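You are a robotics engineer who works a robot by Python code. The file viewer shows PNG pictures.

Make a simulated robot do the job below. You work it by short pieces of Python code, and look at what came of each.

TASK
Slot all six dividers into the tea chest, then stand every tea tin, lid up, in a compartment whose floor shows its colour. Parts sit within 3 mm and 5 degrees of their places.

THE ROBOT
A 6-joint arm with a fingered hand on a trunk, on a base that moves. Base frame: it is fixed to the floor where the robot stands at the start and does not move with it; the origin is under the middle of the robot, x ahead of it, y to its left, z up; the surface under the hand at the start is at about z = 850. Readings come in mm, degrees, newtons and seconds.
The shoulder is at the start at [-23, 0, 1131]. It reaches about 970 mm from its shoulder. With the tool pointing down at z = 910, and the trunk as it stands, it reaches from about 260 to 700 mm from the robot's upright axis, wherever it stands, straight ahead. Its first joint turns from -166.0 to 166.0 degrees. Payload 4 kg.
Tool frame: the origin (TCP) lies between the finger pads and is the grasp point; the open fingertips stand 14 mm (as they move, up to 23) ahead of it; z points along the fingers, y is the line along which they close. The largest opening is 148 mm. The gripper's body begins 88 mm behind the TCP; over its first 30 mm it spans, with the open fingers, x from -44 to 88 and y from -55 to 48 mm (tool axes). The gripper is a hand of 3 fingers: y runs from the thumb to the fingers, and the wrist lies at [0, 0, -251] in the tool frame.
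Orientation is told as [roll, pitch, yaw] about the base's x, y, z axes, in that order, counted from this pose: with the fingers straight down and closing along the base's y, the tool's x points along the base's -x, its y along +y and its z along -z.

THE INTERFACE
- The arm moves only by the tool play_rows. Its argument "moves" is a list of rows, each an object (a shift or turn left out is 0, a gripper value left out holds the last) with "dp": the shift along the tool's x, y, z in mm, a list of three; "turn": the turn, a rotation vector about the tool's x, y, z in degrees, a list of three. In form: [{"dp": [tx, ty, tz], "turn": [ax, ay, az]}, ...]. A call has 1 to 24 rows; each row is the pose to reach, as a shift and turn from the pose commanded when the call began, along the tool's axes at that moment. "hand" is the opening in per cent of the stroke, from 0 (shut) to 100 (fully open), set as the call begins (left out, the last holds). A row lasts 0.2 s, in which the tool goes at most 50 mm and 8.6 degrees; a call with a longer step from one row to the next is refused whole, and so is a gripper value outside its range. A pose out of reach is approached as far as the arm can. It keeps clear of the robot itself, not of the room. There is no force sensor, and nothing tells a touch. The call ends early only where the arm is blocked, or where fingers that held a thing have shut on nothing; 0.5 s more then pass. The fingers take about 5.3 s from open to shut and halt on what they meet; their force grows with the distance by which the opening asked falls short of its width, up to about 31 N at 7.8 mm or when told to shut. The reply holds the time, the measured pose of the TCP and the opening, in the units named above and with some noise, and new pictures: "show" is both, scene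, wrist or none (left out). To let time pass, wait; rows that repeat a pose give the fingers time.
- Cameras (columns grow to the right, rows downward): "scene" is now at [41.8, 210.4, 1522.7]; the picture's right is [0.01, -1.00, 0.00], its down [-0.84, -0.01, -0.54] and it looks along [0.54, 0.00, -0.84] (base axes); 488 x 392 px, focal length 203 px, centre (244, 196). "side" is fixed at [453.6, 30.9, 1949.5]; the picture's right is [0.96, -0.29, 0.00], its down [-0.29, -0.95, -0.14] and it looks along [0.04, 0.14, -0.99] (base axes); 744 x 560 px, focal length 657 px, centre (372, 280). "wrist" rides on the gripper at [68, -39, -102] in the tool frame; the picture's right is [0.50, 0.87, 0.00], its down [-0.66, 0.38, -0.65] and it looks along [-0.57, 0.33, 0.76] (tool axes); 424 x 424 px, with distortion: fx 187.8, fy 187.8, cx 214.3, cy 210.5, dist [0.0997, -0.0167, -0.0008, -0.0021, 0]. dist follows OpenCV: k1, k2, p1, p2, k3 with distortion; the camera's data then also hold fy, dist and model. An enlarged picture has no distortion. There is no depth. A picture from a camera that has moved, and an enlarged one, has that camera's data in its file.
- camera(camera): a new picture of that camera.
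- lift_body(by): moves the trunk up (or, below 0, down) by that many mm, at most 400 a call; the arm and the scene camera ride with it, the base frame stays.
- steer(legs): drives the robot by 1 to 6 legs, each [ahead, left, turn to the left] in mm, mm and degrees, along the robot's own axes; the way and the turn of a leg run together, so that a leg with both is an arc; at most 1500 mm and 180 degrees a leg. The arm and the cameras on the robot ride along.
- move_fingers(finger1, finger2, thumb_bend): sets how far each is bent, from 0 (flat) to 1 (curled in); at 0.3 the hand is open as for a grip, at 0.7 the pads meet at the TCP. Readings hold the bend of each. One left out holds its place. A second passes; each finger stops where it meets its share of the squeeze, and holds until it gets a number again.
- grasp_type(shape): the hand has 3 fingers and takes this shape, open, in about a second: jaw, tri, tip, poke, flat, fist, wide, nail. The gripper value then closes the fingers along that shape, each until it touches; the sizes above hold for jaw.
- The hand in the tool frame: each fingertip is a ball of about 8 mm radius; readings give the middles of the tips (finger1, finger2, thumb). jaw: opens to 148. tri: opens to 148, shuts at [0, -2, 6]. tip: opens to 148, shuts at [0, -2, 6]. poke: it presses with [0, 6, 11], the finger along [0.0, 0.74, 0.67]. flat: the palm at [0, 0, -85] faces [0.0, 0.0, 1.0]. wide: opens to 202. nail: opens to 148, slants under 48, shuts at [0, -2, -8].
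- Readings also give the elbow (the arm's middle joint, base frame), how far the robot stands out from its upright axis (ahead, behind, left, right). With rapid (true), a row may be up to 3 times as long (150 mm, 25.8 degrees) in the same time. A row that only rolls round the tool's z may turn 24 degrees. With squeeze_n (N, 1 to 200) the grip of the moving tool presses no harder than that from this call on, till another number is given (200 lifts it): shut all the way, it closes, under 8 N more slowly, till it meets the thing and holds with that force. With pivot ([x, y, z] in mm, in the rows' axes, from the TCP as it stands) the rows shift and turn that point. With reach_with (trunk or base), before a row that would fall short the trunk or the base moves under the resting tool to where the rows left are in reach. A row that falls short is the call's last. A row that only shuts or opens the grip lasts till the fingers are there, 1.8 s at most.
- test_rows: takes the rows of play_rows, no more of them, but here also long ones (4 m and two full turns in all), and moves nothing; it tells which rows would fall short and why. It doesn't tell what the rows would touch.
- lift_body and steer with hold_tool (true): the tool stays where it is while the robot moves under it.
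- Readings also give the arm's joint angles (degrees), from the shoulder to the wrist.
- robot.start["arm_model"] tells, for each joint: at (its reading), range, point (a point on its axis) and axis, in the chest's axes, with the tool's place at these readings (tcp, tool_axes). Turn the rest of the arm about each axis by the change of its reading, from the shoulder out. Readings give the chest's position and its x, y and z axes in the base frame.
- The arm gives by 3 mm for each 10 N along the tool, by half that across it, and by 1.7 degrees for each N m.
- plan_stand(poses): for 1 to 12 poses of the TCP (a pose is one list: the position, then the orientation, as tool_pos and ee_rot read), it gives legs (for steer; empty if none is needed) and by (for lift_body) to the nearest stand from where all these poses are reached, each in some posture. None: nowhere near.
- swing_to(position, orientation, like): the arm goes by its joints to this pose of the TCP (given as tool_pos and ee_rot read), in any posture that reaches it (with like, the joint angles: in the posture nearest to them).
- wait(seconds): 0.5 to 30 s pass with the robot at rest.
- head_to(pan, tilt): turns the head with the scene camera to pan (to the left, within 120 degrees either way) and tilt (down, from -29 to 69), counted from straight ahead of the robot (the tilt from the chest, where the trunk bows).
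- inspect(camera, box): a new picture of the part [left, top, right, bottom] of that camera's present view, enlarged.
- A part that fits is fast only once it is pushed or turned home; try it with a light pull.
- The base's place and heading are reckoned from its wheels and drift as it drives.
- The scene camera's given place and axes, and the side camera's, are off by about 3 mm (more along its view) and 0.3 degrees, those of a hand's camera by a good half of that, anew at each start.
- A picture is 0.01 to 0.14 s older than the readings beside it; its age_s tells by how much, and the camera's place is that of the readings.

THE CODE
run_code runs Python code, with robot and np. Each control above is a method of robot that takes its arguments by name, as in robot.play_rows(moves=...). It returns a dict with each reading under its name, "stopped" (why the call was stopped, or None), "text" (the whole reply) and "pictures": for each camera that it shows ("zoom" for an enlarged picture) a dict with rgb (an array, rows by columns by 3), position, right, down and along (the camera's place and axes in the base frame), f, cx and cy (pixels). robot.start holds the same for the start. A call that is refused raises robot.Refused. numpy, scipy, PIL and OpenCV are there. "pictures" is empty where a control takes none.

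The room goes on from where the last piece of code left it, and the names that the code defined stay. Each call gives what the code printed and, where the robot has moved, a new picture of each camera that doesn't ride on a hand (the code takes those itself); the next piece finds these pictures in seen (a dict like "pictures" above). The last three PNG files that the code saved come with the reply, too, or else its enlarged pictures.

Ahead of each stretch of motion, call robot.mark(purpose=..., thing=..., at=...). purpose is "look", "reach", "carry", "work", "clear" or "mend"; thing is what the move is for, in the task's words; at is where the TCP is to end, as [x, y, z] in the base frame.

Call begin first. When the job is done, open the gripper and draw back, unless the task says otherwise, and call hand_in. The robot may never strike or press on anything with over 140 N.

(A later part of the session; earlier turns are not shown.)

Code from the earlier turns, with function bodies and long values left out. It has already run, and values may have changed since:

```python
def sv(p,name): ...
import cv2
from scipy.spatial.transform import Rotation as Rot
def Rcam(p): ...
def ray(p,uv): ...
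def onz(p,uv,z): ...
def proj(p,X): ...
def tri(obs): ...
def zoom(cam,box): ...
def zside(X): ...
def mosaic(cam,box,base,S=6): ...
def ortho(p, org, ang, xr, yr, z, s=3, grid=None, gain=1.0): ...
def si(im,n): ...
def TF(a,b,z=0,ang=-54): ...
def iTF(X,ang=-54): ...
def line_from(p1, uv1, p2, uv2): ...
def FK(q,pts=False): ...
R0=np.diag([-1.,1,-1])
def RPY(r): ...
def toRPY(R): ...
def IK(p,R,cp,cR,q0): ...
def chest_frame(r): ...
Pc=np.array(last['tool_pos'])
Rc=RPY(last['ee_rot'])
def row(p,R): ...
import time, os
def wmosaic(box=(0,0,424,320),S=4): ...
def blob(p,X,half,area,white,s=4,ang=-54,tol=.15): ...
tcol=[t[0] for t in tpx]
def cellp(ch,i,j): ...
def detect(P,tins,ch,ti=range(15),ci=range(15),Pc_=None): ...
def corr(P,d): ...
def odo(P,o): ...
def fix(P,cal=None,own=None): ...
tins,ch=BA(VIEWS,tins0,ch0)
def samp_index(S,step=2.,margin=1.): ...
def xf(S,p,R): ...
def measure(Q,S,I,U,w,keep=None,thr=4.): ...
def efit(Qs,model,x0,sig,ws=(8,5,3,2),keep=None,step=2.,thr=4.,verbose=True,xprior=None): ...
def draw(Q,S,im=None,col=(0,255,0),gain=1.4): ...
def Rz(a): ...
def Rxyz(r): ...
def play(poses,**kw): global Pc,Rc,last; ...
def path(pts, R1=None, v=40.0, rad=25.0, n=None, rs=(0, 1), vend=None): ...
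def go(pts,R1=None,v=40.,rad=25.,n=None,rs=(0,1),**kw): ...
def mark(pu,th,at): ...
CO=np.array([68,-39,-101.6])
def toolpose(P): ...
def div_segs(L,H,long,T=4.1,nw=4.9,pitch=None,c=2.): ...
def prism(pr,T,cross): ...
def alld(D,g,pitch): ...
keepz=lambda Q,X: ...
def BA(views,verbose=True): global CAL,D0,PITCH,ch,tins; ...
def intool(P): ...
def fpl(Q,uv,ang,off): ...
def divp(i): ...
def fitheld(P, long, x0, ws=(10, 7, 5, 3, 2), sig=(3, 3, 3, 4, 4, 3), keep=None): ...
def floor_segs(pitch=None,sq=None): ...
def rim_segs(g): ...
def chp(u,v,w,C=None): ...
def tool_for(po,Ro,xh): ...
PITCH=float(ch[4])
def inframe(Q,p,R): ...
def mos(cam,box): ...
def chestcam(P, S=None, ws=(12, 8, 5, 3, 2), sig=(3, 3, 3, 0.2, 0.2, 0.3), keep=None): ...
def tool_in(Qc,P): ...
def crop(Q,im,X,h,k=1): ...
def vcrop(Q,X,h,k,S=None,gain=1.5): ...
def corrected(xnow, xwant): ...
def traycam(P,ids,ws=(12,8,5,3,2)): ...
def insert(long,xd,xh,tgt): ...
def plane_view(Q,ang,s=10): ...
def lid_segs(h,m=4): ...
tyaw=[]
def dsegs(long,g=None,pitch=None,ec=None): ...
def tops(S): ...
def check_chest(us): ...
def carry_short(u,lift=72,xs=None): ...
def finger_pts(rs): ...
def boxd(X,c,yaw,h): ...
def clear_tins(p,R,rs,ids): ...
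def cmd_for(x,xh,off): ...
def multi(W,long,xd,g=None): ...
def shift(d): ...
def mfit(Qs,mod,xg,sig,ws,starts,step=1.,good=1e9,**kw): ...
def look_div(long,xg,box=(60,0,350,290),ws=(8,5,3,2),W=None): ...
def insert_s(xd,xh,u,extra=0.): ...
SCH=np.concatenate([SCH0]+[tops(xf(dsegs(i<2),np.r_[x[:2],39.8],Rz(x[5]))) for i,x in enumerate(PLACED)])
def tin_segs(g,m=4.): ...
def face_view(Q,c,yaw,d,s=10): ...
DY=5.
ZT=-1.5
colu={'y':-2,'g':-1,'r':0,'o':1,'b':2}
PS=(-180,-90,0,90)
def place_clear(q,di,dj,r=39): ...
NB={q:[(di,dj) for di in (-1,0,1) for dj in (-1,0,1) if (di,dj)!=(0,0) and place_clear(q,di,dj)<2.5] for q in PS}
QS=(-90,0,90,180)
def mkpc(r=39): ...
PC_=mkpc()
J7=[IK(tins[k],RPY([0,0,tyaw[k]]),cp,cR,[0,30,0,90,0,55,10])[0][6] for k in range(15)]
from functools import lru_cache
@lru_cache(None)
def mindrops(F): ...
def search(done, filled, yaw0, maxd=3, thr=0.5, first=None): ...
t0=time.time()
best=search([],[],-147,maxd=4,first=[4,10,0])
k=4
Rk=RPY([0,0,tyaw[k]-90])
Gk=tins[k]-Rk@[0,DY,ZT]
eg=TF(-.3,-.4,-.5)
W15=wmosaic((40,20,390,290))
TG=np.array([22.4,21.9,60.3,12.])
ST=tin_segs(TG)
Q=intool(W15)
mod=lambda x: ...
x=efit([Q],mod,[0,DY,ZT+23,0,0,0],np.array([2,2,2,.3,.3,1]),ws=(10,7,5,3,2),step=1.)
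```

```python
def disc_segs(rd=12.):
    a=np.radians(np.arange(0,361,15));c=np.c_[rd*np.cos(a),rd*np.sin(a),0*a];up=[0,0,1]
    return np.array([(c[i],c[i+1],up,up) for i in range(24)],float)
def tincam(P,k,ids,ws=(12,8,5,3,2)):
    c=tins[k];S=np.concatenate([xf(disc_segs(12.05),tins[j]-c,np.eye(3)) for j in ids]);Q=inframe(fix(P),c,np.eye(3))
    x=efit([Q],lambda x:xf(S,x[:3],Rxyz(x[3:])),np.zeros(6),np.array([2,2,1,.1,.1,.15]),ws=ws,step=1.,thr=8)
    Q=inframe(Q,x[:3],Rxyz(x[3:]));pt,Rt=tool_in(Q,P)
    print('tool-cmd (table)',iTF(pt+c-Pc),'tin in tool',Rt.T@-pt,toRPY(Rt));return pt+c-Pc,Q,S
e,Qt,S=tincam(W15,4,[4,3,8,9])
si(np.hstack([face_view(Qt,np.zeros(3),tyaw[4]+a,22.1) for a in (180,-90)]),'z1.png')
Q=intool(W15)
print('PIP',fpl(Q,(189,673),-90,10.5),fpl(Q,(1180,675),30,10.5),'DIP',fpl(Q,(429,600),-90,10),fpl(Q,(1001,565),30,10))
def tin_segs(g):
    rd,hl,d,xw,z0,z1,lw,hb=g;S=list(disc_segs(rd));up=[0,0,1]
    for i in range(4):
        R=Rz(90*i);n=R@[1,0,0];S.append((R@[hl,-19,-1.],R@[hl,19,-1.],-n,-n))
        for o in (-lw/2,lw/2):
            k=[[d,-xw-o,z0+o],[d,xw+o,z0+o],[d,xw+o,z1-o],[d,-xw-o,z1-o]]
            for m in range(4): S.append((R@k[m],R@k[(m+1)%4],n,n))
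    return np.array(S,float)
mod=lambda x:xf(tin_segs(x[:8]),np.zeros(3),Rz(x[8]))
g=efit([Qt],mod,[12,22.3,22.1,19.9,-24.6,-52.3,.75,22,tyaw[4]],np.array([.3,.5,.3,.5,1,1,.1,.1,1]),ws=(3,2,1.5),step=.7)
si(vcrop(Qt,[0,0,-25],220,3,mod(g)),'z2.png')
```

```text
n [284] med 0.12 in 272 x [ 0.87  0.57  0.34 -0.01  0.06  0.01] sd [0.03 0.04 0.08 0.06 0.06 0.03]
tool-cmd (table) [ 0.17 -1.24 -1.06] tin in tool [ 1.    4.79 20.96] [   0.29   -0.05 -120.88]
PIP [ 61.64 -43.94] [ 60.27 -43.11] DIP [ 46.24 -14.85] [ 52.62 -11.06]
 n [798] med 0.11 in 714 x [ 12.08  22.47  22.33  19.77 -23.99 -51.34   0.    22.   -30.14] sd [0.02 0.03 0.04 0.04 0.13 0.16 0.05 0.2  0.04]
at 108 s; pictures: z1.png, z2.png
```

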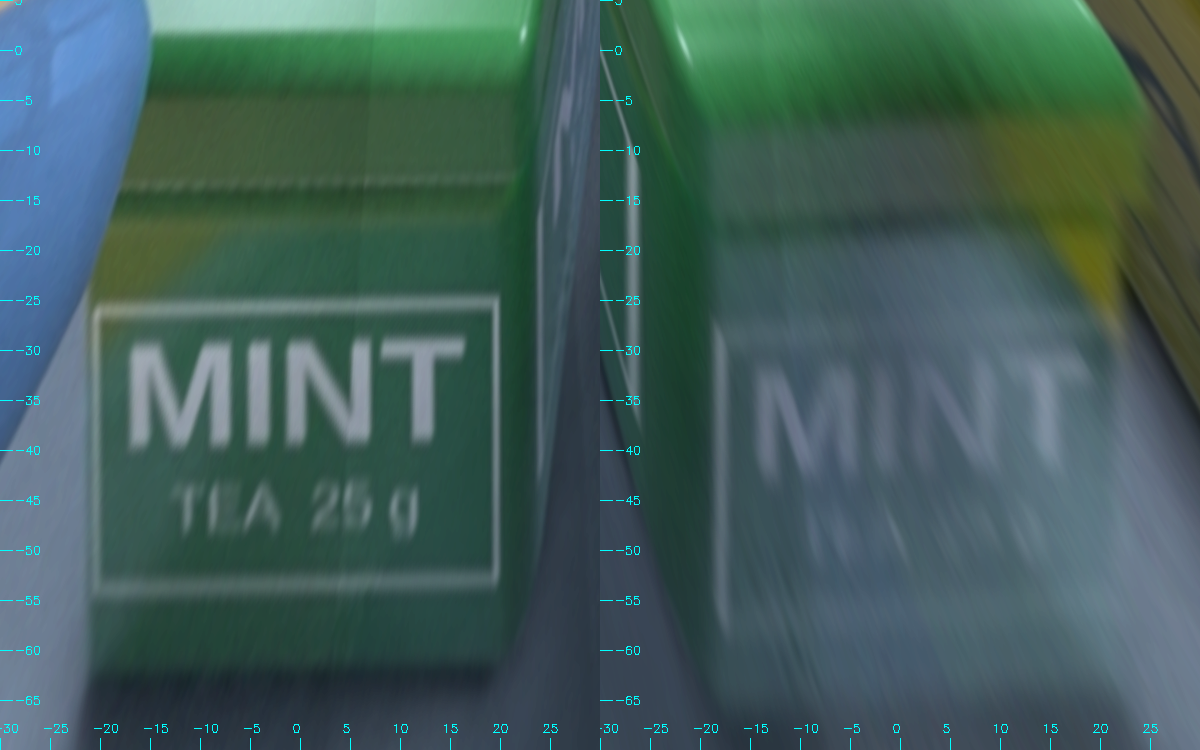

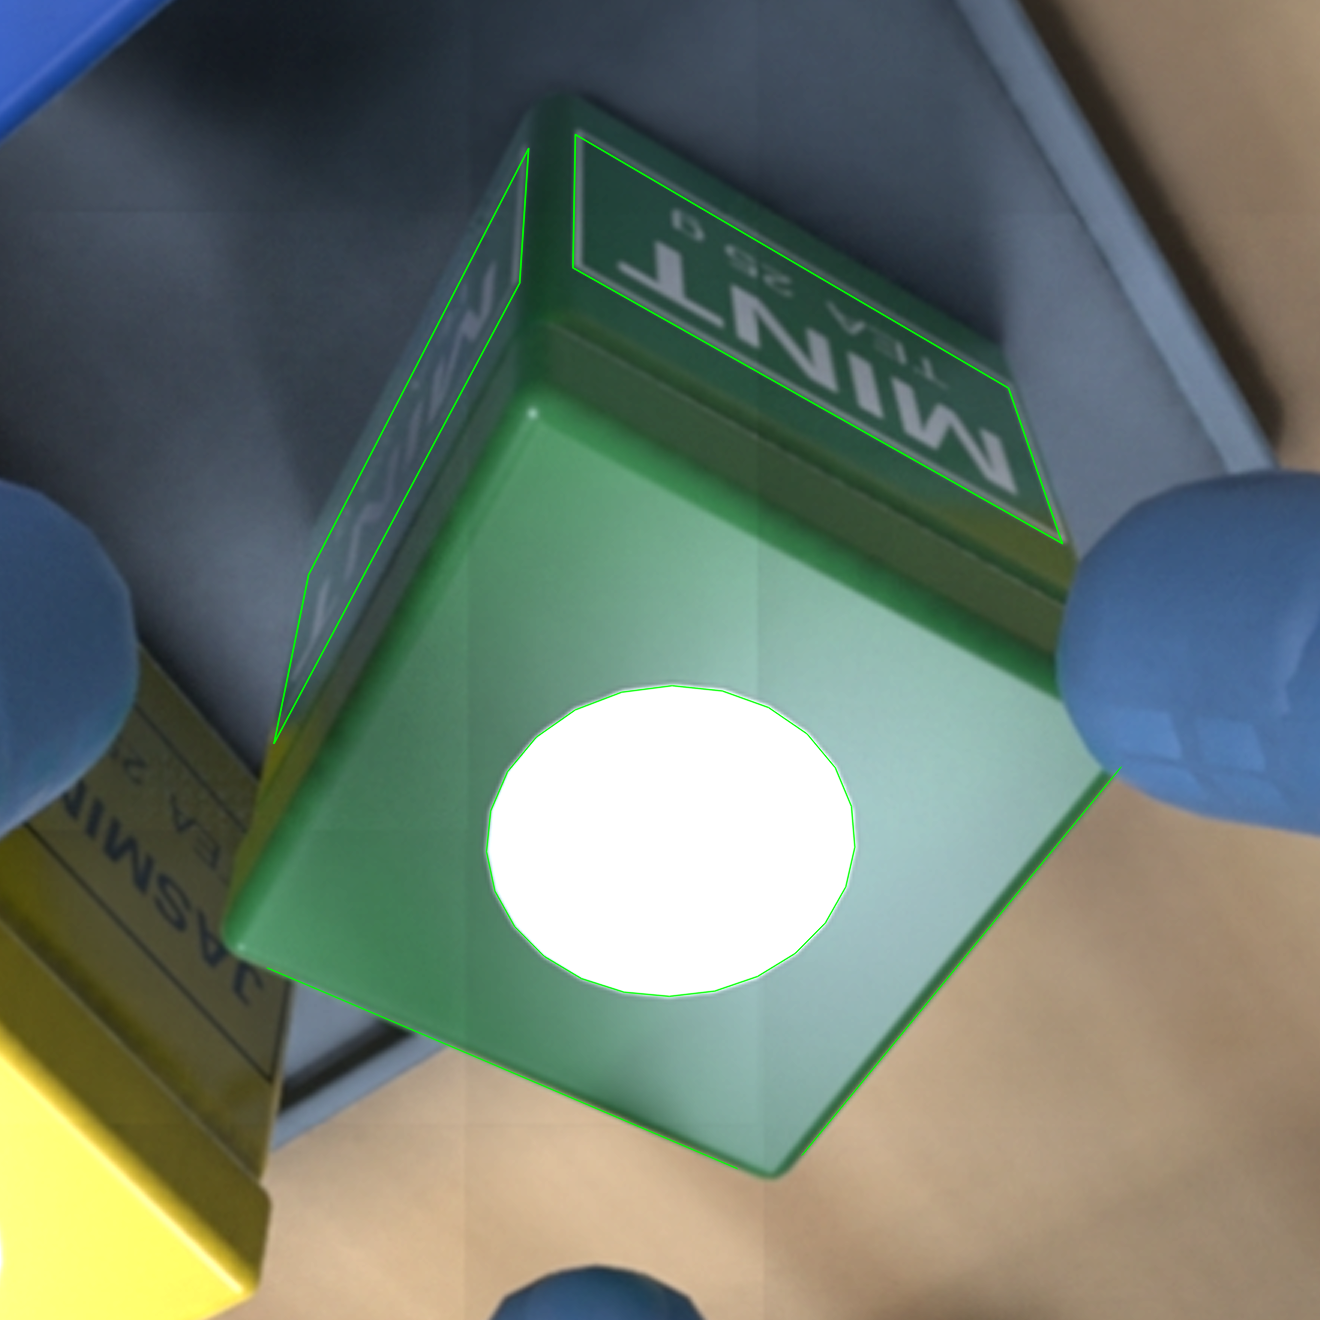

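```python
FT={'f':np.array([[7,5,24.5,-10.5,40.2,-38.2],[18.5,6,35.7,-9.4,48.7,-39.3],[38.2,6,52.6,-11,60.3,-43.1],[82,6,77.3,-15.7,66,-46.5]]),
    't':np.array([[9.5,6,22.9,-13.3,44.2,-38.3],[18.8,6,30.7,-13.4,50.6,-39.6],[38.8,6,46.2,-14.8,61.6,-43.9],[82,6,77.7,-15.8,65.7,-46.5]])}
RIDGE=None
def measure(Q,S,I,U,w,keep=None,thr=4.):
    X=S[I,0]+(S[I,1]-S[I,0])*U[:,None];v=Q['position']-X;dist=np.linalg.norm(v,axis=1);v/=dist[:,None]
    ok=((v*S[I,2]).sum(1)>.03)|((v*S[I,3]).sum(1)>.03);ok&=(-v@Q['along'])>.3
    t=S[I,1]-S[I,0];t/=np.linalg.norm(t,axis=1)[:,None]
    uv=proj(Q,X);d=proj(Q,X+.1*t)-uv;d/=np.linalg.norm(d,axis=1)[:,None];n=np.c_[-d[:,1],d[:,0]]
    if 'sm' not in Q: Q['sm']=cv2.GaussianBlur(Q['rgb'].astype(np.float32),(0,0),.8)
    H_,W_=Q['rgb'].shape[:2];ok&=(uv[:,0]>w+2)&(uv[:,0]<W_-w-2)&(uv[:,1]>w+2)&(uv[:,1]<H_-w-2)
    if keep is not None: ok&=keep(Q,X)
    ss=np.arange(-w-3,w+3.01,.5);pf=0
    for k in (-1.5,0,1.5):
        G=(uv[:,None]+ss[None,:,None]*n[:,None]+k*d[:,None]).astype(np.float32)
        pf=pf+cv2.remap(Q['sm'],G[...,0],G[...,1],cv2.INTER_LINEAR)/3
    ok&=pf.max(2).min(1)>1
    g=np.linalg.norm(pf[:,6:-4]-pf[:,4:-6],axis=2);sc=ss[5:-5]
    if RIDGE is not None:
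        m,pol=RIDGE;y=pf.mean(2)*pol;g2=2*np.minimum(y[:,5:-5]-y[:,10:],y[:,5:-5]-y[:,:-10])*.5+(2*y[:,5:-5]-y[:,10:]-y[:,:-10])*.5
        g=np.where(m[I][:,None],np.maximum(g2,0),g)
    pk=(g[:,1:-1]>=g[:,2:])&(g[:,1:-1]>=g[:,:-2])&(g[:,1:-1]>thr)
    score=pk*np.sqrt(g[:,1:-1])*np.exp(-.5*(sc[1:-1]/(.7*w))**2)
    j=score.argmax(1)+1;ok&=score.max(1)>0;r=np.arange(len(j))
    a,b,c=g[r,j-1],g[r,j],g[r,j+1];off=sc[j]+.25*(a-c)/np.minimum(a-2*b+c,-1e-6)
    return ok,uv+off[:,None]*n,n
def tin_segs(g):
    rd,hl,d,xw,z0,z1=g;S=list(disc_segs(rd))
    for i in range(4):
        R=Rz(90*i);n=R@[1,0,0];S.append((R@[hl,-19,-1.],R@[hl,19,-1.],-n,-n))
        k=[[d,-xw,z0],[d,xw,z0],[d,xw,z1],[d,-xw,z1]]
        for m in range(4): S.append((R@k[m],R@k[(m+1)%4],n,n))
    return np.array(S,float)
TG=np.array([12.06,22.45,22.45,19.8,-24,-51.5]);RM=tin_segs(TG)[:,0,2]<-20;POL={'g':1,'b':1,'r':1,'y':-1,'o':-1}
RIDGE=(RM,1)
g=efit([Qt],lambda x:xf(tin_segs(x[:6]),np.zeros(3),Rz(x[6])),np.r_[TG,-30.1],np.array([.3,.5,.3,.5,1,1,1]),ws=(3,2,1.5),step=.7);RIDGE=None
TG=g[:6];ST=tin_segs(TG)
def fit_tin(Q,k,xg,tool=True,sig=(3,3,1.5,5,5,5),starts=None):
    global RIDGE
    mod=lambda x:xf(ST,x[:3],Rxyz(x[3:])@(R0 if tool else np.eye(3)));xg=np.array(xg,float)
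    D=disc_segs(TG[0]);x=efit([Q],lambda y:xf(D,np.r_[y,xg[2]],Rxyz(xg[3:])@(R0 if tool else np.eye(3))),xg[:2],np.array([9,9.]),ws=(30,15,6,3),step=1.,thr=8,verbose=False);xg[:2]=x
    RIDGE=(RM,POL[tcol[k]])
    try: x=mfit([Q],mod,xg,np.array(sig,float),(6,4,3,2),starts or [np.array([0,0,0,a,b,c]) for a,b,c in ((0,0,0),(0,0,2.5),(0,0,-2.5),(2.5,0,0),(-2.5,0,0),(0,2.5,0),(0,-2.5,0))],step=1.)
    finally: RIDGE=None
    return x,mod(x)
xt,S=fit_tin(intool(W15),4,[0,DY,21.5,0,0,0])
go([Gk-e],Rz(.6)@Rk,v=10)
play([(Pc,Rc)],hand=0,squeeze_n=10)
W16=wmosaic((115,70,315,270));Q=intool(W16);xt,S=fit_tin(Q,4,[0,DY,ZT,0,0,0]);si(vcrop(Q,[0,0,15],330,1.8,S),'z1.png')
```

```text
n [493] med 0.07 in 465 x [ 12.08  22.47  22.69  19.63 -23.72 -51.15 -30.17] sd [0.02 0.03 0.03 0.03 0.13 0.16 0.05]
 n [352] med 0.07 in 332 x [ 1.03  4.79 20.95  0.38  0.02 -0.62] sd [0.06 0.05 0.1  0.07 0.07 0.07]
t 109.1 rows 4 pos [648.1, 300.2, 916.9] rot [0.3, 0.0, -120.5] err [ 2.   -0.34 -0.25] [-0.15 -0.26 -0.52] open 61.1 [0.54, 0.54, 0.53] [[32.7, 18.8, 6.5], [-33.0, 18.9, 6.0], [0.3, -38.9, 5.9]]
t 110.8 rows 1 pos [648.0, 300.2, 916.9] rot [0.3, 0.0, -120.5] err [ 1.9  -0.34 -0.25] [-0.15 -0.26 -0.52] open 43.4 [0.57, 0.57, 0.61] [[28.8, 16.1, 4.2], [-28.6, 16.5, 5.2], [0.0, -22.8, 6.2]]
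 n [316] med 0.06 in 312 x [ 0.86  5.51 -1.58  1.01  0.01  0.14] sd [0.05 0.04 0.07 0.06 0.06 0.07]
at 111 s; pictures: scene, side, z1.png
```

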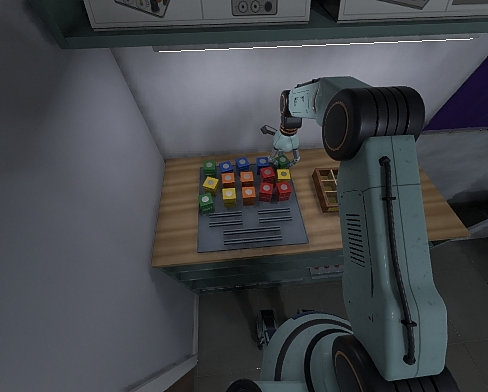

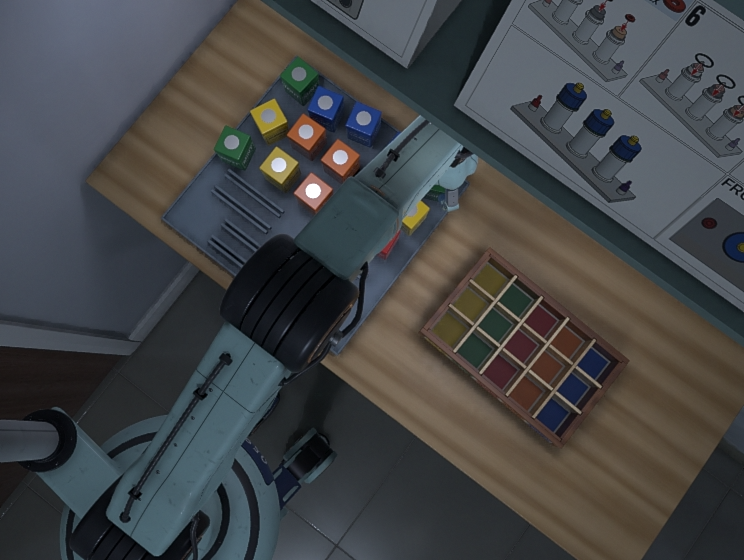

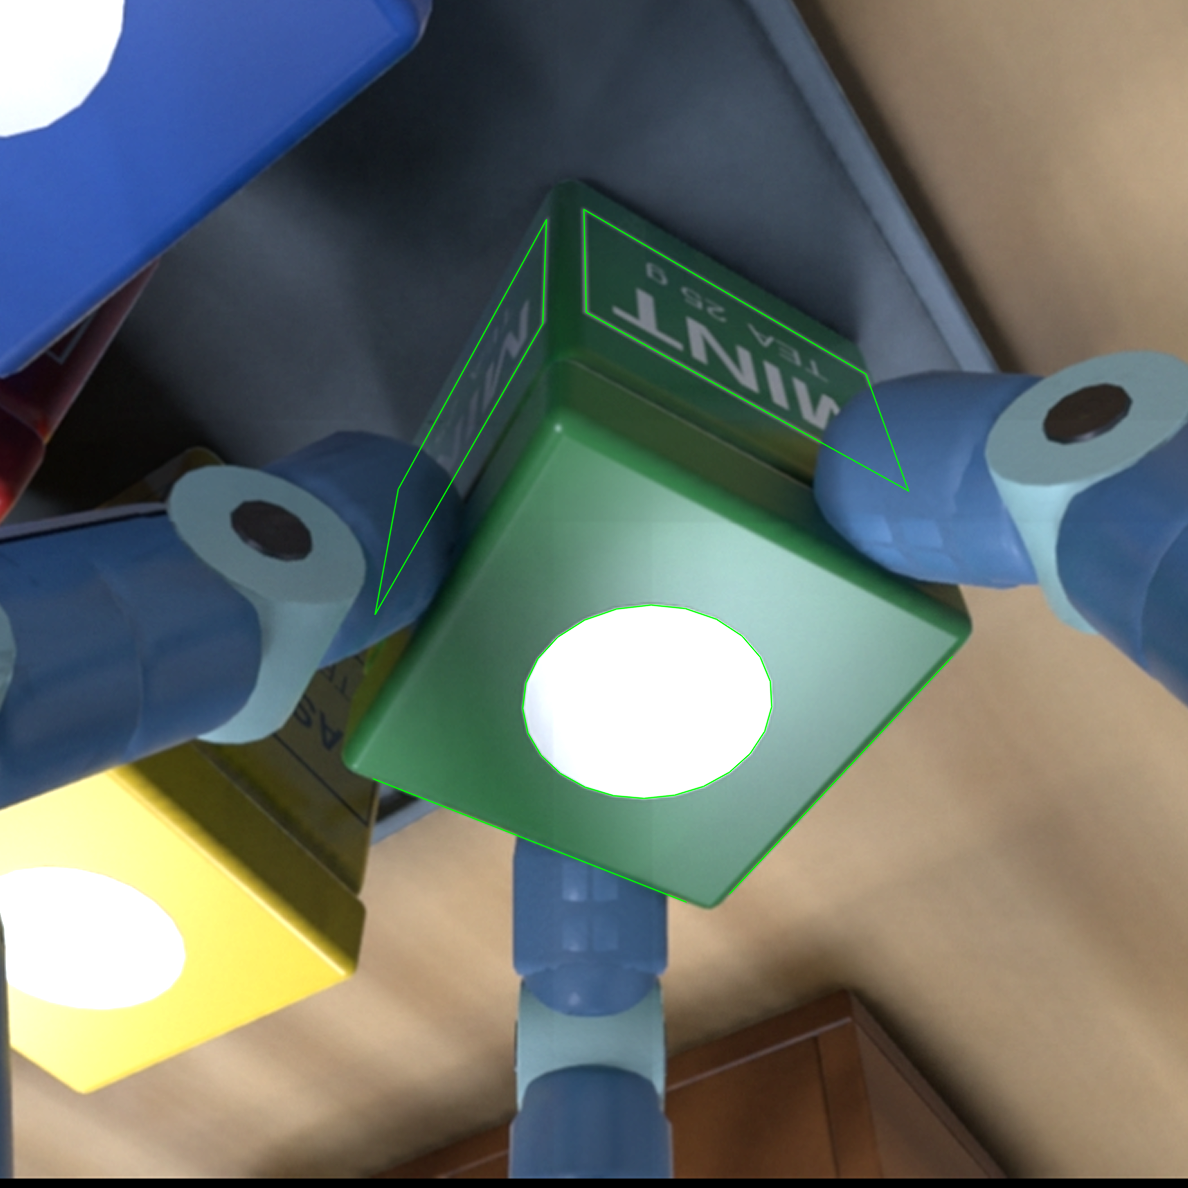

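```python
PC_=mkpc(37.3)
for md in (3,4,5):
    try:
        best=search([],[],-120,maxd=md,thr=.3,first=[4]);print(md,best[0]);print([(tcol[s[0]],)+s for s in best[4]])
    except ValueError: print(md,'none')
for k in range(15):
    print(k,tcol[k],'j7 %.0f'%J7[k],' | '.join('%d: '%q+','.join('%d(%.1f)'%(j,PC_[k,q][j]) for j in range(15) if j!=k and PC_[k,q][j]<3) for q in QS))
```

```text
3 none
4 none
5 none
0 g j7 30 -90:  | 0: 1(-0.2) | 90: 1(-12.8) | 180: 1(-3.0)
1 b j7 8 -90: 0(-7.9),6(-6.2) | 0: 0(-6.8),2(-2.2),6(-14.2) | 90: 0(2.6),2(-7.6),6(-11.2) | 180: 2(-2.4)
2 b j7 2 -90: 1(-7.6) | 0: 1(-2.2),7(-0.2) | 90: 7(0.5) | 180: 1(-2.4)
3 b j7 9 -90: 2(2.0),8(-11.2) | 0: 4(1.5),8(-15.6) | 90: 4(0.1),8(-6.4) | 180: 
4 g j7 -23 -90:  | 0: 9(-0.3) | 90: 9(-3.2) | 180: 9(2.5)
5 y j7 55 -90: 6(0.7),10(-5.2) | 0: 6(-6.9),10(-2.8) | 90: 6(2.1) | 180: 11(2.3)
6 o j7 22 -90: 1(-6.7),5(-9.5),11(-0.2) | 0: 7(0.1),11(-5.9) | 90: 1(-11.2),7(-5.9),11(-0.8) | 180: 1(-14.8),5(-5.3),7(-1.0)
7 o j7 17 -90: 6(-5.9),12(-0.3) | 0: 6(0.0),12(-5.9) | 90: 2(0.8),12(-0.8) | 180: 2(0.1),6(-1.0)
8 r j7 -1 -90: 3(-11.0),9(1.5) | 0: 13(1.8) | 90: 3(-8.7),9(-11.8),13(-0.6) | 180: 3(-16.0),9(-9.4)
9 y j7 6 -90: 4(1.4),8(-15.9),14(-5.4) | 0: 8(-7.7),14(-13.5) | 90: 4(2.3),14(-6.1) | 180: 4(-9.9),8(-1.9)
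10 g j7 24 -90: 5(-1.2) | 0:  | 90:  | 180: 
11 y j7 28 -90: 6(-0.2) | 0: 12(0.0) | 90: 6(-0.8),12(-5.9) | 180: 6(-5.9),12(-1.0)
12 o j7 22 -90: 7(-0.2),11(-5.9) | 0: 11(0.0),13(-4.1) | 90: 7(-0.8),13(-12.9) | 180: 7(-5.9),11(-1.0)
13 r j7 27 -90: 12(-7.3) | 0: 7(2.7),14(-8.7) | 90: 8(-2.8),14(-9.0) | 180: 8(-3.0),12(-6.3),14(1.4)
14 r j7 -3 -90: 9(-8.7),13(-10.1) | 0: 13(-8.7) | 90: 9(-0.0) | 180: 9(-12.4),13(1.1)
at 111 s; pictures: none, as the robot has not moved
```

```python
_fp=finger_pts
def finger_pts(rs):
    F=_fp(rs);n=len(F)//3
    for i,ang in enumerate((30,150,-90)):   # the back of the last link is thicker than the pad
        F[i*n:i*n+7,:3]+=1.4*np.array([.72*np.cos(np.radians(ang)),.72*np.sin(np.radians(ang)),.69])
    return F
def pickc(k,q,zt,dx,dy=5.,r=37.5):
    R=RPY([0,0,tyaw[k]+q]);return clear_tins(tins[k]-R@[dx,dy,zt]+[0,0,.6],R,[r]*3,range(15))
PC_={(k,q):np.max([pickc(k,q,1.,dx) for dx in (-1.2,0,1.2)],0) for k in range(15) for q in QS}
plans={}
for md in (3,4,5):
    try:
        best=search([],[],-120,maxd=md,thr=.5,first=[4]);plans[md]=best;print(md,best[0]);print([(tcol[s[0]],)+s for s in best[4]])
    except ValueError: print(md,'none')
```

```text
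3 2943.031088657981
[('g', 4, -90, (-1, 1), -90, False, 5.6), ('y', 11, -90, (-2, 1), -90, False, 1.2), ('r', 8, 0, (0, 1), 90, False, 1.8), ('r', 14, 90, (0, 0), 0, False, 0.6), ('o', 6, 0, (1, 1), 90, False, 1.5), ('b', 2, 90, (2, 1), 90, False, 1.8), ('y', 5, 90, (-2, 0), 0, False, 10.2), ('b', 3, 0, (2, 0), 0, False, 20.0), ('y', 9, 0, (-2, -1), 0, False, 20.0), ('g', 10, 0, (-1, -1), 90, False, 20.0), ('b', 1, 90, (2, -1), 0, False, 4.8), ('o', 7, -90, (1, -1), -90, False, 1.2), ('o', 12, -90, (1, 0), -90, True, 19.6), ('r', 13, -90, (0, -1), -90, True, 20.0), ('g', 0, -90, (-1, 0), -90, True, 20.0)]
4 2821.9829449378713
[('g', 4, -90, (-1, 1), -90, False, 5.6), ('g', 0, -90, (-1, 0), 0, False, 12.1), ('g', 10, 0, (-1, -1), 0, False, 5.9), ('r', 8, 0, (0, -1), 90, False, 1.8), ('r', 14, 90, (0, 1), 90, False, 0.6), ('r', 13, 90, (0, 0), 90, True, 6.1), ('o', 7, 90, (1, -1), 90, False, 0.8), ('o', 12, 90, (1, 1), 90, False, 17.8), ('b', 2, 90, (2, 1), 90, False, 5.4), ('y', 11, 0, (-2, -1), -90, False, 6.0), ('y', 9, -90, (-2, 1), -90, False, 20.0), ('b', 3, -90, (2, 0), 0, False, 20.0), ('o', 6, 0, (1, 0), 0, True, 8.7), ('b', 1, 0, (2, -1), 0, True, 20.0), ('y', 5, 0, (-2, 0), 0, True, 20.0)]
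5 2821.9829449378713
[('g', 4, -90, (-1, 1), -90, False, 5.6), ('g', 0, -90, (-1, 0), 0, False, 12.1), ('g', 10, 0, (-1, -1), 0, False, 5.9), ('r', 8, 0, (0, -1), 90, False, 1.8), ('r', 14, 90, (0, 1), 90, False, 0.6), ('r', 13, 90, (0, 0), 90, True, 6.1), ('o', 7, 90, (1, 1), 90, False, 0.8), ('b', 2, 90, (2, 1), 90, False, 5.4), ('o', 12, 90, (1, -1), 90, False, 17.8), ('y', 11, 0, (-2, -1), -90, False, 6.0), ('y', 9, -90, (-2, 1), -90, False, 20.0), ('b', 3, -90, (2, 0), 0, False, 20.0), ('o', 6, 0, (1, 0), 0, True, 8.7), ('b', 1, 0, (2, -1), 0, True, 20.0), ('y', 5, 0, (-2, 0), 0, True, 20.0)]
at 111 s; pictures: none, as the robot has not moved
```

```python
PLAN=list(plans[4][4])
CU={-2:-105.8,-1:-53.2,0:-.5,1:52.6,2:105.7};CV={-1:-52.6,0:0.,1:52.7}
NAME={'g':'green','y':'yellow','r':'red','o':'orange','b':'blue'}
OFF={-90:np.array([-.4,-1.1,-.3]),0:np.array([-.85,-.3,-.1]),90:np.array([-1.3,-.9,-.3])}
FILLED={};DONE=[]
def tname(k): return NAME[tcol[k]]+' tea tin'
def chest_model():
    return SCH
def look_tin(k,xg,box=(30,10,400,280),show=True):
    W=wmosaic(box);xh,S=fit_tin(intool(W),k,xg);sc=efit.score
    pt0=Rz(ch[3]).T@(Pc-ch[:3]);Rt0=Rz(ch[3]).T@Rc
    boxes=[(np.array([CU[c[0]],CV[c[1]],30.]),np.array([24,24,31.])) for c in FILLED]+[(pt0+Rt0@xh[:3]-[0,0,30],np.array([25,25,31.]))]
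    boxes+=[(np.array([0,v,19.]),np.array([140,1.5,19.])) for v in (-81,-26.2,26.2,81)]+[(np.array([u*PITCH,0,19.]),np.array([1.5,90,19.])) for u in (-2.52,-1.5,-.5,.5,1.5,2.52)]
    F=finger_pts([33,33,23]);F=F[F[:,3]>0];FC=F[:,:3]@Rt0.T+pt0
    def keep(Q,X):
        o=Q['position'];d=X-o;ok=np.ones(len(X),bool)
        for c,h in boxes:
            t1=(c-h-o)/d;t2=(c+h-o)/d;a=np.minimum(t1,t2).max(1);b=np.maximum(t1,t2).min(1);ok&=~((a<b)&(a<1))
        dn=d/np.linalg.norm(d,axis=1)[:,None];r=FC-o;dd=(r*r).sum(1)[None]-(dn@r.T)**2
        return ok&(dd>(F[:,3]+3)**2).all(1)
    Qw,xc=chestcam(W,keep=keep,sig=(2,2,1,.1,.1,.15));sc2=efit.score
    pt,Rt=tool_in(Qw,W);x=np.r_[pt+Rt@xh[:3],Rot.from_matrix(Rt@Rxyz(xh[3:])@R0).as_euler('xyz',degrees=True)]
    b=x[:3]+Rxyz(x[3:])@[0,0,-60.3]
    print('tool-cmd (chest)',pt-pt0,'tin',x,'bottom',b)
    im=draw(Qw,xf(ST,x[:3],Rxyz(x[3:])));im=draw(Qw,SCH[SCH[:,0,2]>20],im,(255,0,255));si(cv2.resize(im,None,fx=.7,fy=.7,interpolation=cv2.INTER_AREA),'z1.png')
    look_tin.ok=sc>200 and sc2>200 and np.linalg.norm((pt-pt0)[:2])<3.2;look_tin.off=pt-pt0;look_tin.W=W;look_tin.Q=Qw
    return x,xh
def carry_tin(k,cell,p,xh,zc):
    w=np.array([CU[cell[0]],CV[cell[1]],106.5,0,0,p]);p1,R1=cmd_for(w,xh,OFF[p])
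    mark('carry',tname(k),p1-[0,0,46])
    go([np.r_[Pc[:2],zc],np.r_[p1[:2],zc],p1],R1,v=45,rad=[12,8],rs=(.2,.92))
    return look_tin(k,xh)
xd,xh=carry_tin(4,(-1,1),-90,xt,984)
```

```text
t 113.2 rows 10 pos [710.2, 81.5, 963.3] rot [0.9, 0.2, -146.9] err [-0.03  0.63  0.32] [ 0.21 -0.11 -0.11] open 42.9 [0.56, 0.57, 0.61] [[29.2, 17.4, 4.5], [-28.6, 16.5, 5.2], [0.0, -22.8, 6.2]]
 n [322] med 0.13 in 293 x [ 0.66  5.8  -1.22  1.17 -0.04  0.48] sd [0.08 0.05 0.13 0.07 0.07 0.07]
 n [1261] med 0.30 in 1036 x [1.4  1.11 0.22 0.01 0.02 0.09] sd [0.02 0.04 0.05 0.03 0.02 0.02]
tool-cmd (chest) [-1.05 -1.46 -0.42] tin [-53.55  52.12 106.01  -0.29   0.11 -90.53] bottom [-53.85  52.24  45.72]
at 113 s; pictures: scene, side, z1.png
```

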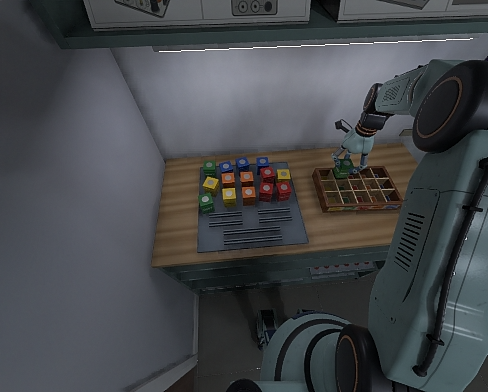

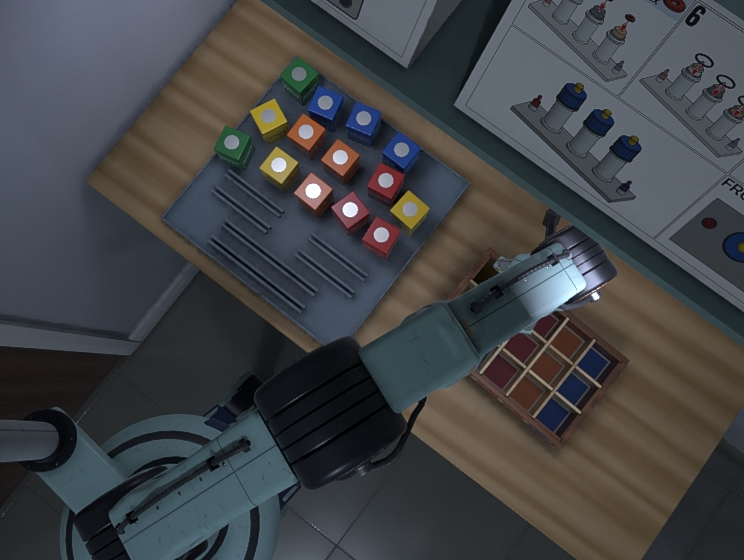

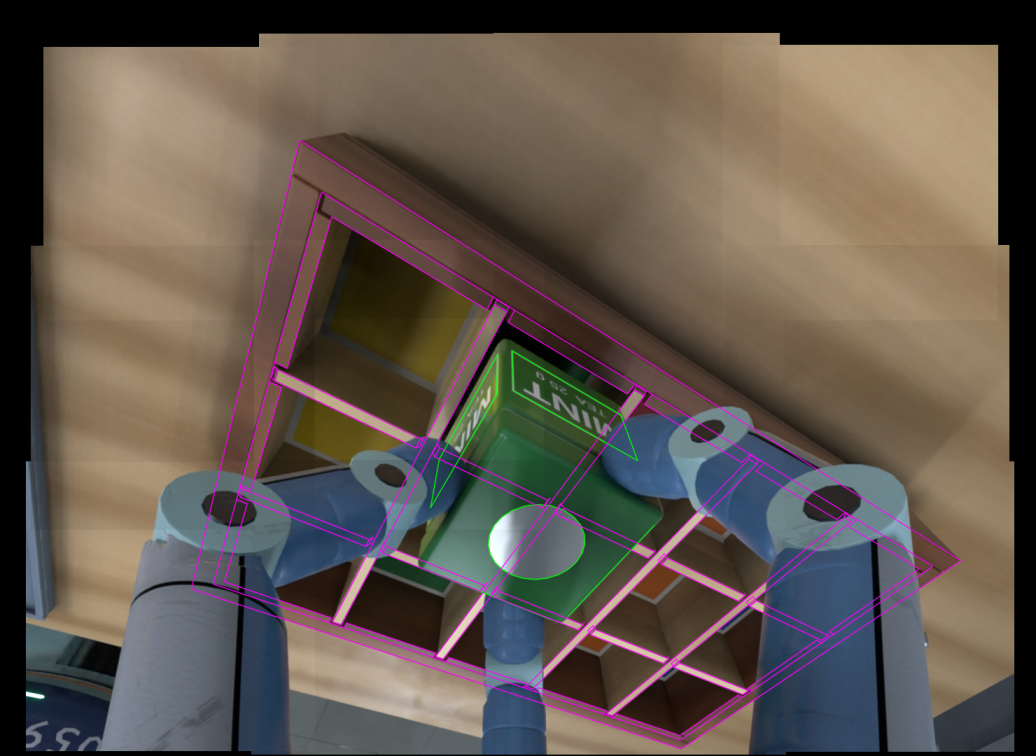

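```python
def lower_tin(k,cell,p,xd,xh,zend=59.9):
    w=np.array([CU[cell[0]],CV[cell[1]],0,0,0,p],float);w=xd+(w-xd)*.85;ps=[]
    zs=[min(xd[2]-1.5,104.5),101.5,97.5]+list(97.5+(zend-97.5)*np.array([.2,.45,.7,.9,1.]))
    for z in zs: w[2]=z;ps.append(corrected(xd,w))
    play(ps);return look_tin(k,xh)
xd,xh=lower_tin(4,(-1,1),-90,xd,xh)
```

```text
t 115.1 rows 8 pos [711.7, 81.1, 918.4] rot [1.3, 0.1, -146.4] err [0.93 0.22 1.56] [ 0.08 -0.19 -0.07] open 42.9 [0.56, 0.57, 0.61] [[29.2, 17.4, 4.5], [-28.6, 16.5, 5.2], [0.0, -22.8, 6.2]]
 n [196] med 0.29 in 156 x [ 0.85  5.84 -1.82  0.95 -0.02  0.04] sd [0.08 0.06 0.13 0.2  0.18 0.2 ]
 n [646] med 0.25 in 464 x [-1.51  0.25  1.64 -0.04 -0.12  0.08] sd [0.03 0.05 0.04 0.03 0.04 0.02]
tool-cmd (chest) [ 3.75 -1.24  1.23] tin [-48.45  53.04  62.18   0.45   0.12 -89.55] bottom [-47.97  53.16   1.88]
at 115 s; pictures: scene, side, z1.png
```

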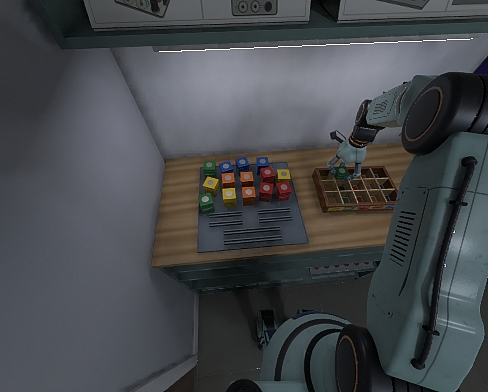

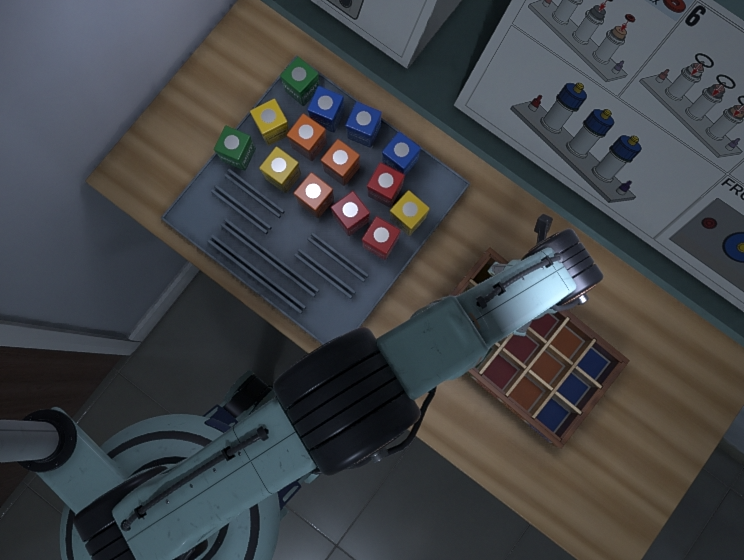

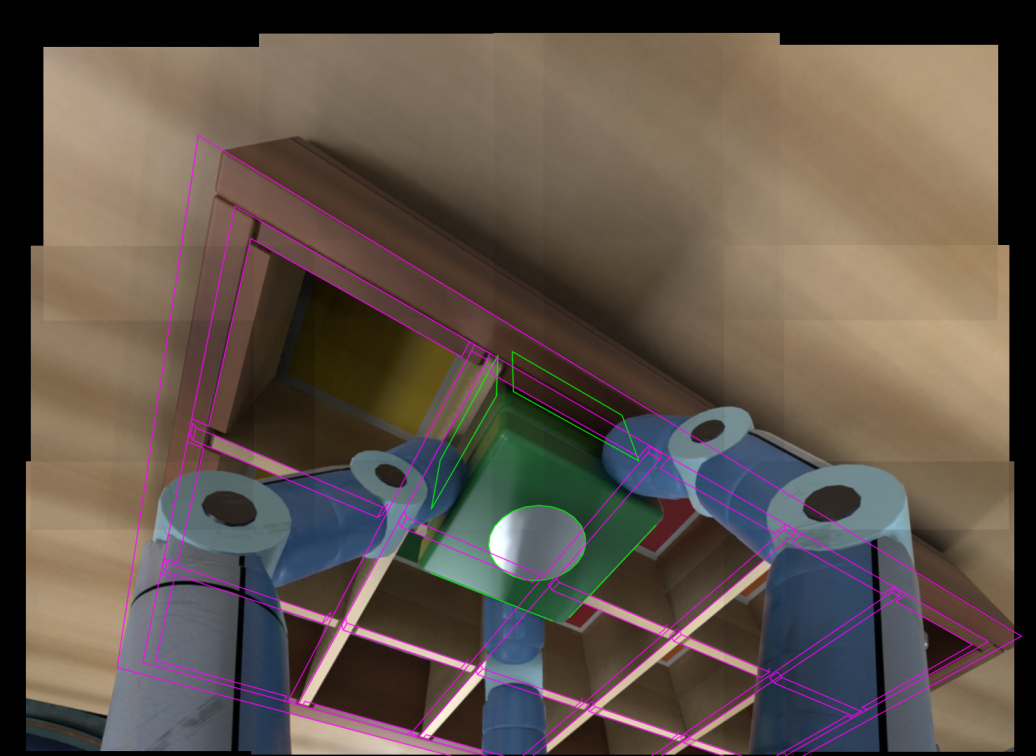

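```python
def as_cmd(W,d):
    # camera pose from the commanded tool pose (less noisy than the reading)
    W=dict(W);R=toolpose(W)[1];W['position']=Pc+d+R@CO;return W
def chestcam(P,S=None,ws=(12,8,5,3,2),sig=(3,3,3,.2,.2,.3),keep=None,starts=((0,0),)):
    S=SCH if S is None else S;Q=inframe(fix(P),ch[:3],Rz(ch[3]))
    x=mfit([Q],lambda x:xf(S,x[:3],Rxyz(x[3:])),np.zeros(6),np.array(sig,float),ws,[np.array([a,b,0,0,0,0.]) for a,b in starts],step=2.,keep=keep)
    return inframe(Q,x[:3],Rxyz(x[3:])),x
def look_tin(k,xg,p,box=(30,10,400,280),W=None):
    W=as_cmd(W or wmosaic(box),Rz(ch[3])@OFF[p]);xh,S=fit_tin(intool(W),k,xg);sc=efit.score
    pt0=Rz(ch[3]).T@(Pc-ch[:3]);Rt0=Rz(ch[3]).T@Rc
    boxes=[(np.array([CU[c[0]],CV[c[1]],30.]),np.array([24,24,31.])) for c in FILLED]+[(pt0+Rt0@xh[:3]-[0,0,30],np.array([25,25,31.]))]
    boxes+=[(np.array([0,v,19.]),np.array([140,1.5,19.])) for v in (-81,-26.2,26.2,81)]+[(np.array([u*PITCH,0,19.]),np.array([1.5,90,19.])) for u in (-2.52,-1.5,-.5,.5,1.5,2.52)]
    F=finger_pts([33,33,23]);F=F[F[:,3]>0];FC=F[:,:3]@Rt0.T+pt0
    def keep(Q,X):
        o=Q['position'];d=X-o;ok=np.ones(len(X),bool)
        for c,h in boxes:
            t1=(c-h-o)/d;t2=(c+h-o)/d;a=np.minimum(t1,t2).max(1);b=np.maximum(t1,t2).min(1);ok&=~((a<b)&(a<1))
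        dn=d/np.linalg.norm(d,axis=1)[:,None];r=FC-o;dd=(r*r).sum(1)[None]-(dn@r.T)**2
        return ok&(dd>(F[:,3]+3)**2).all(1)
    Qw,xc=chestcam(W,keep=keep,sig=(2,2,1,.1,.1,.15),ws=(6,4,3,2),starts=((0,0),(1,1),(1,-1),(-1,1),(-1,-1)));sc2=efit.score
    pt,Rt=tool_in(Qw,W);x=np.r_[pt+Rt@xh[:3],Rot.from_matrix(Rt@Rxyz(xh[3:])@R0).as_euler('xyz',degrees=True)]
    b=x[:3]+Rxyz(x[3:])@[0,0,-60.3]
    print('tool-cmd (chest)',pt-pt0,'tin',x,'bottom',b)
    im=draw(Qw,xf(ST,x[:3],Rxyz(x[3:])));im=draw(Qw,SCH[SCH[:,0,2]>20],im,(255,0,255));si(cv2.resize(im,None,fx=.7,fy=.7,interpolation=cv2.INTER_AREA),'z1.png')
    look_tin.ok=sc>200 and sc2>200 and np.linalg.norm((pt-pt0-OFF[p])[:2])<2;look_tin.off=pt-pt0;look_tin.W=W;look_tin.Q=Qw
    return x,xh
xd,xh=look_tin(4,xh,-90)
def release_tin(k,cell):
    mark('clear',tname(k),Pc+[0,0,35]);play([(Pc,Rc)],hand=41);FILLED[cell]=k;DONE.append(k)
def reach_tin(k,q):
    rem=[j for j in range(15) if j not in DONE and j!=k]
    opts=[(zt,dx,min(list(pickc(k,q,zt,dx)[rem])+[20])) for zt in (-1.,0.,1.) for dx in (0,-1.2,1.2)]
    good=[o for o in opts if o[2]>=3];zt,dx,cl=good[0] if good else max(opts,key=lambda o:o[2])
    if [s for s in PLAN if s[0]==k][0][4]: zt=max(zt,1.)
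    Rk=RPY([0,0,tyaw[k]+q]);h=np.array([dx+.4,5.,zt]);Gk=tins[k]-Rk@h;eg=TF(.2,-.5,-.8);print('grip',h,'room %.1f'%cl)
    mark('reach',tname(k),Gk)
    go([np.r_[Pc[:2],964],np.r_[(Gk-eg)[:2],962],Gk-eg+[0,0,24]],Rk,v=47,rad=[14,10],rs=(.12,.95))
    return aim_tin(k,Rk,h,eg)
def aim_tin(k,Rk,h,eg):
    W=as_cmd(wmosaic((115,70,315,270)),eg);Q=intool(W);R=toolpose(W)[1]
    xg=np.r_[R.T@(tins[k]-Pc-eg),Rot.from_matrix(R.T@Rk).as_euler('xyz',degrees=True)]
    x,S=fit_tin(Q,k,xg,sig=(3,3,.3,.03,.03,2),starts=[np.zeros(6)]);si(vcrop(Q,[0,0,35],330,1.,S),'z2.png')
    d=R@(x[:3]-h);print('go down by',iTF(d),'turn %.1f'%-x[5])
    aim_tin.ok=efit.score>170 and np.linalg.norm(d[:2])<3 and abs(d[2]+24)<2 and abs(x[5])<3
    return Pc+d,Rz(-x[5])@Rc,np.r_[h+[0,.8,0],1,0,0]
release_tin(4,(-1,1))
k,q,cell,p,drop,_=PLAN[1]
Gp,Gr,xh=reach_tin(k,q);print(aim_tin.ok)
```

```text
n [194] med 0.28 in 154 x [ 0.85  5.84 -1.82  0.98 -0.05  0.09] sd [0.08 0.05 0.12 0.19 0.18 0.2 ]
 n [825] med 0.35 in 669 x [ 0.18  0.35 -1.25 -0.04 -0.18  0.16] sd [0.02 0.04 0.03 0.03 0.03 0.02]
tool-cmd (chest) [-0.24 -1.32  1.17] tin [-52.43  52.94  62.12   0.36   0.09 -89.68] bottom [-52.06  53.04   1.82]
t 116.3 rows 1 pos [711.5, 80.4, 917.7] rot [1.3, 0.1, -146.4] err [ 0.73 -0.48  0.86] [ 0.08 -0.19 -0.07] open 61.3 [0.53, 0.53, 0.54] [[33.3, 20.2, 6.2], [-34.4, 19.2, 6.3], [-0.9, -37.5, 6.2]]
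grip [ 0.4  5.  -1. ] room 10.1
t 120.1 rows 17 pos [478.2, 541.2, 941.9] rot [0.2, 0.0, -148.5] err [1.28 1.65 0.51] [-0.17 -0.1  -0.03] open 61.3 [0.53, 0.53, 0.54] [[33.3, 20.2, 6.2], [-34.4, 19.2, 6.3], [-0.9, -37.5, 6.2]]
 n [349] med 0.14 in 315 x [ 0.86  4.66 23.03  0.21 -0.15 -0.07] sd [0.06 0.05 0.1  0.06 0.08 0.07]
go down by [ -0.21   0.47 -24.03] turn 0.1
True
at 120 s; pictures: scene, side, z1.png, z2.png
```

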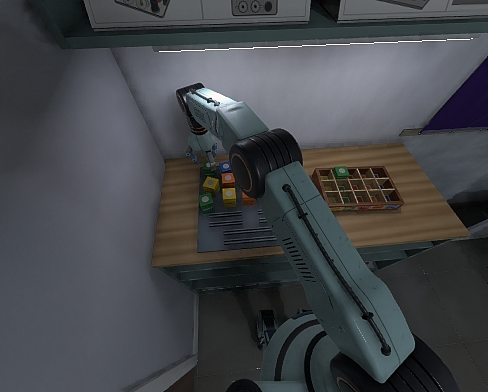

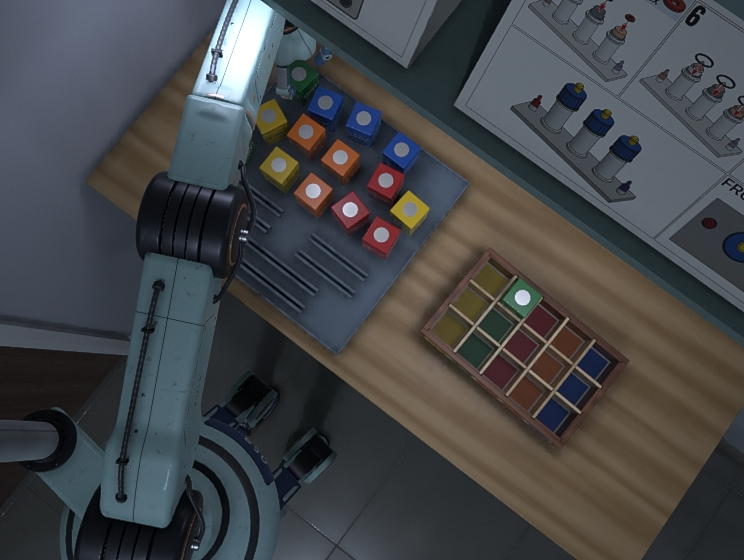

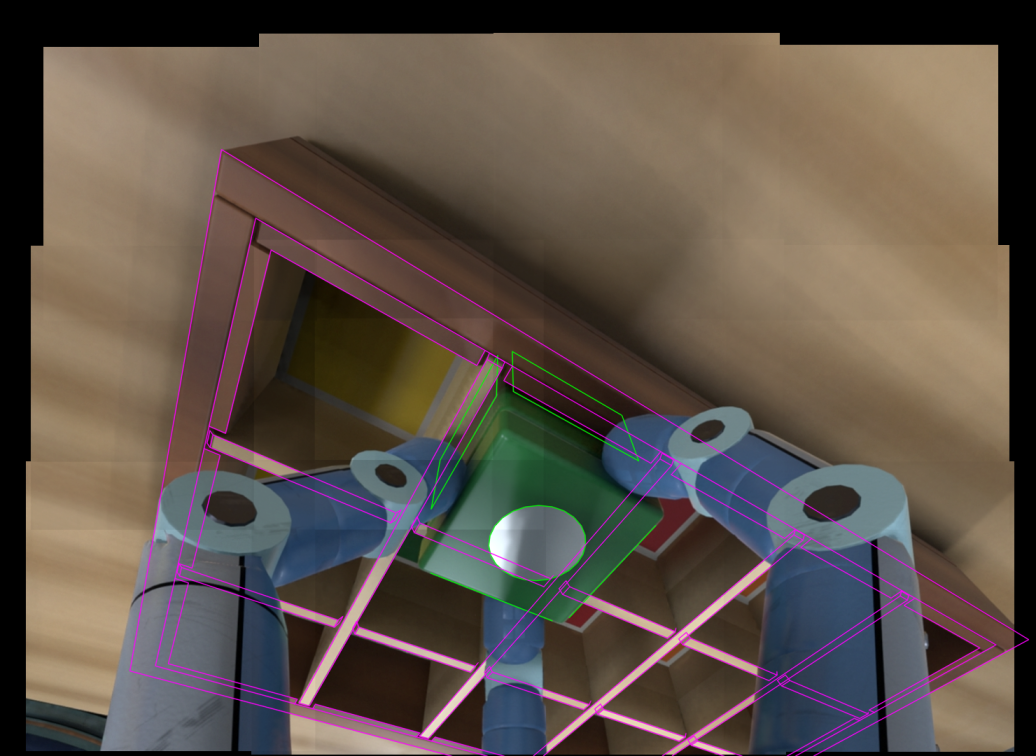

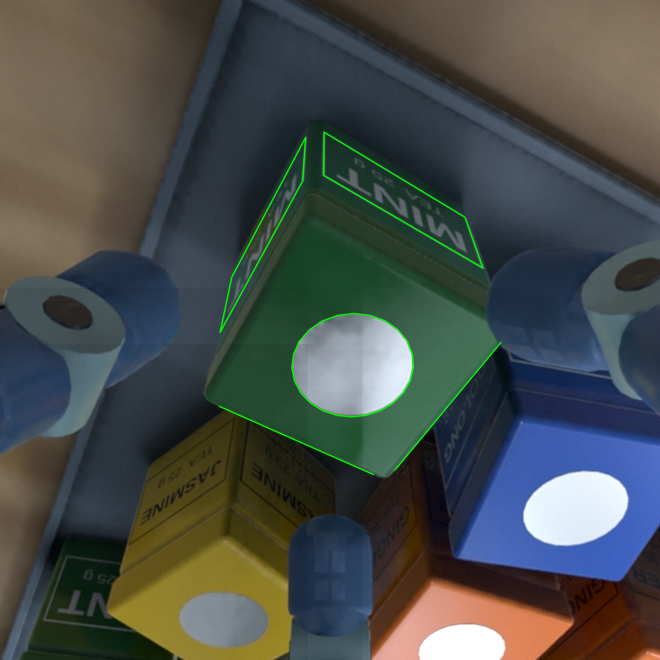

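```python
def grab(Gp,Gr):
    go([Gp],Gr,v=10);r=play([(Pc,Rc)],hand=0,squeeze_n=10)
    assert 38<r['opening']<50,'grip?'
def carry_tin(k,cell,p,xh,zc=992):
    near=any(max(abs(c[0]-cell[0]),abs(c[1]-cell[1]))<=1 for c in FILLED)
    w=np.array([CU[cell[0]],CV[cell[1]],132 if near else 109,0,0,p]);p1,R1=cmd_for(w,xh,OFF[p])
    mark('carry',tname(k),p1-[0,0,w[2]-62])
    pts=[np.r_[Pc[:2],zc]]+([] if near else [np.r_[p1[:2],zc]])+[p1]
    go(pts,R1,v=46,rad=[12,10],rs=(85/(75+np.linalg.norm((p1-Pc)[:2])+20*(not near)),.97))
    return look_tin(k,xh,p)
def lower_tin(k,cell,p,xd,xh,zend=61.7):
    w=np.array([CU[cell[0]],CV[cell[1]],0,0,0,p],float);w=xd+(w-xd)*.85;ps=[]
    zs=([xd[2]-3,xd[2]-11,112] if xd[2]>120 else [])+[min(xd[2]-1.5,106),102.5,98]+list(98+(zend-98)*np.array([.22,.5,.75,.93,1.] if zend<70 else [.4,.8,1.]))
    for z in zs: w[2]=z;ps.append(corrected(xd,w))
    play(ps);return look_tin(k,xh,p)
grab(Gp,Gr)
xd,xh=carry_tin(k,cell,p,xh);print(look_tin.ok)
```

```text
t 121.2 rows 4 pos [479.9, 540.7, 917.3] rot [0.2, 0.0, -148.5] err [ 2.72  0.7  -0.06] [-0.17 -0.1  -0.1 ] open 61.3 [0.53, 0.53, 0.54] [[33.3, 20.2, 6.2], [-34.4, 19.2, 6.3], [-0.9, -37.5, 6.2]]
t 124.1 rows 1 pos [479.9, 540.7, 917.6] rot [0.2, 0.0, -148.5] err [2.72 0.7  0.24] [-0.17 -0.1  -0.1 ] open 24.6 [0.57, 0.57, 0.71] [[29.1, 15.8, 4.7], [-27.5, 14.4, 5.6], [0.6, -5.0, 5.4]]
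Traceback (most recent call last):
  File "code64", line 16, in <module>
    grab(Gp,Gr)
    ~~~~^^^^^^^
  File "code64", line 3, in grab
    assert 38<r['opening']<50,'grip?'
           ^^^^^^^^^^^^^^^^^^
AssertionError: grip?
at 124 s; pictures: scene, side
```

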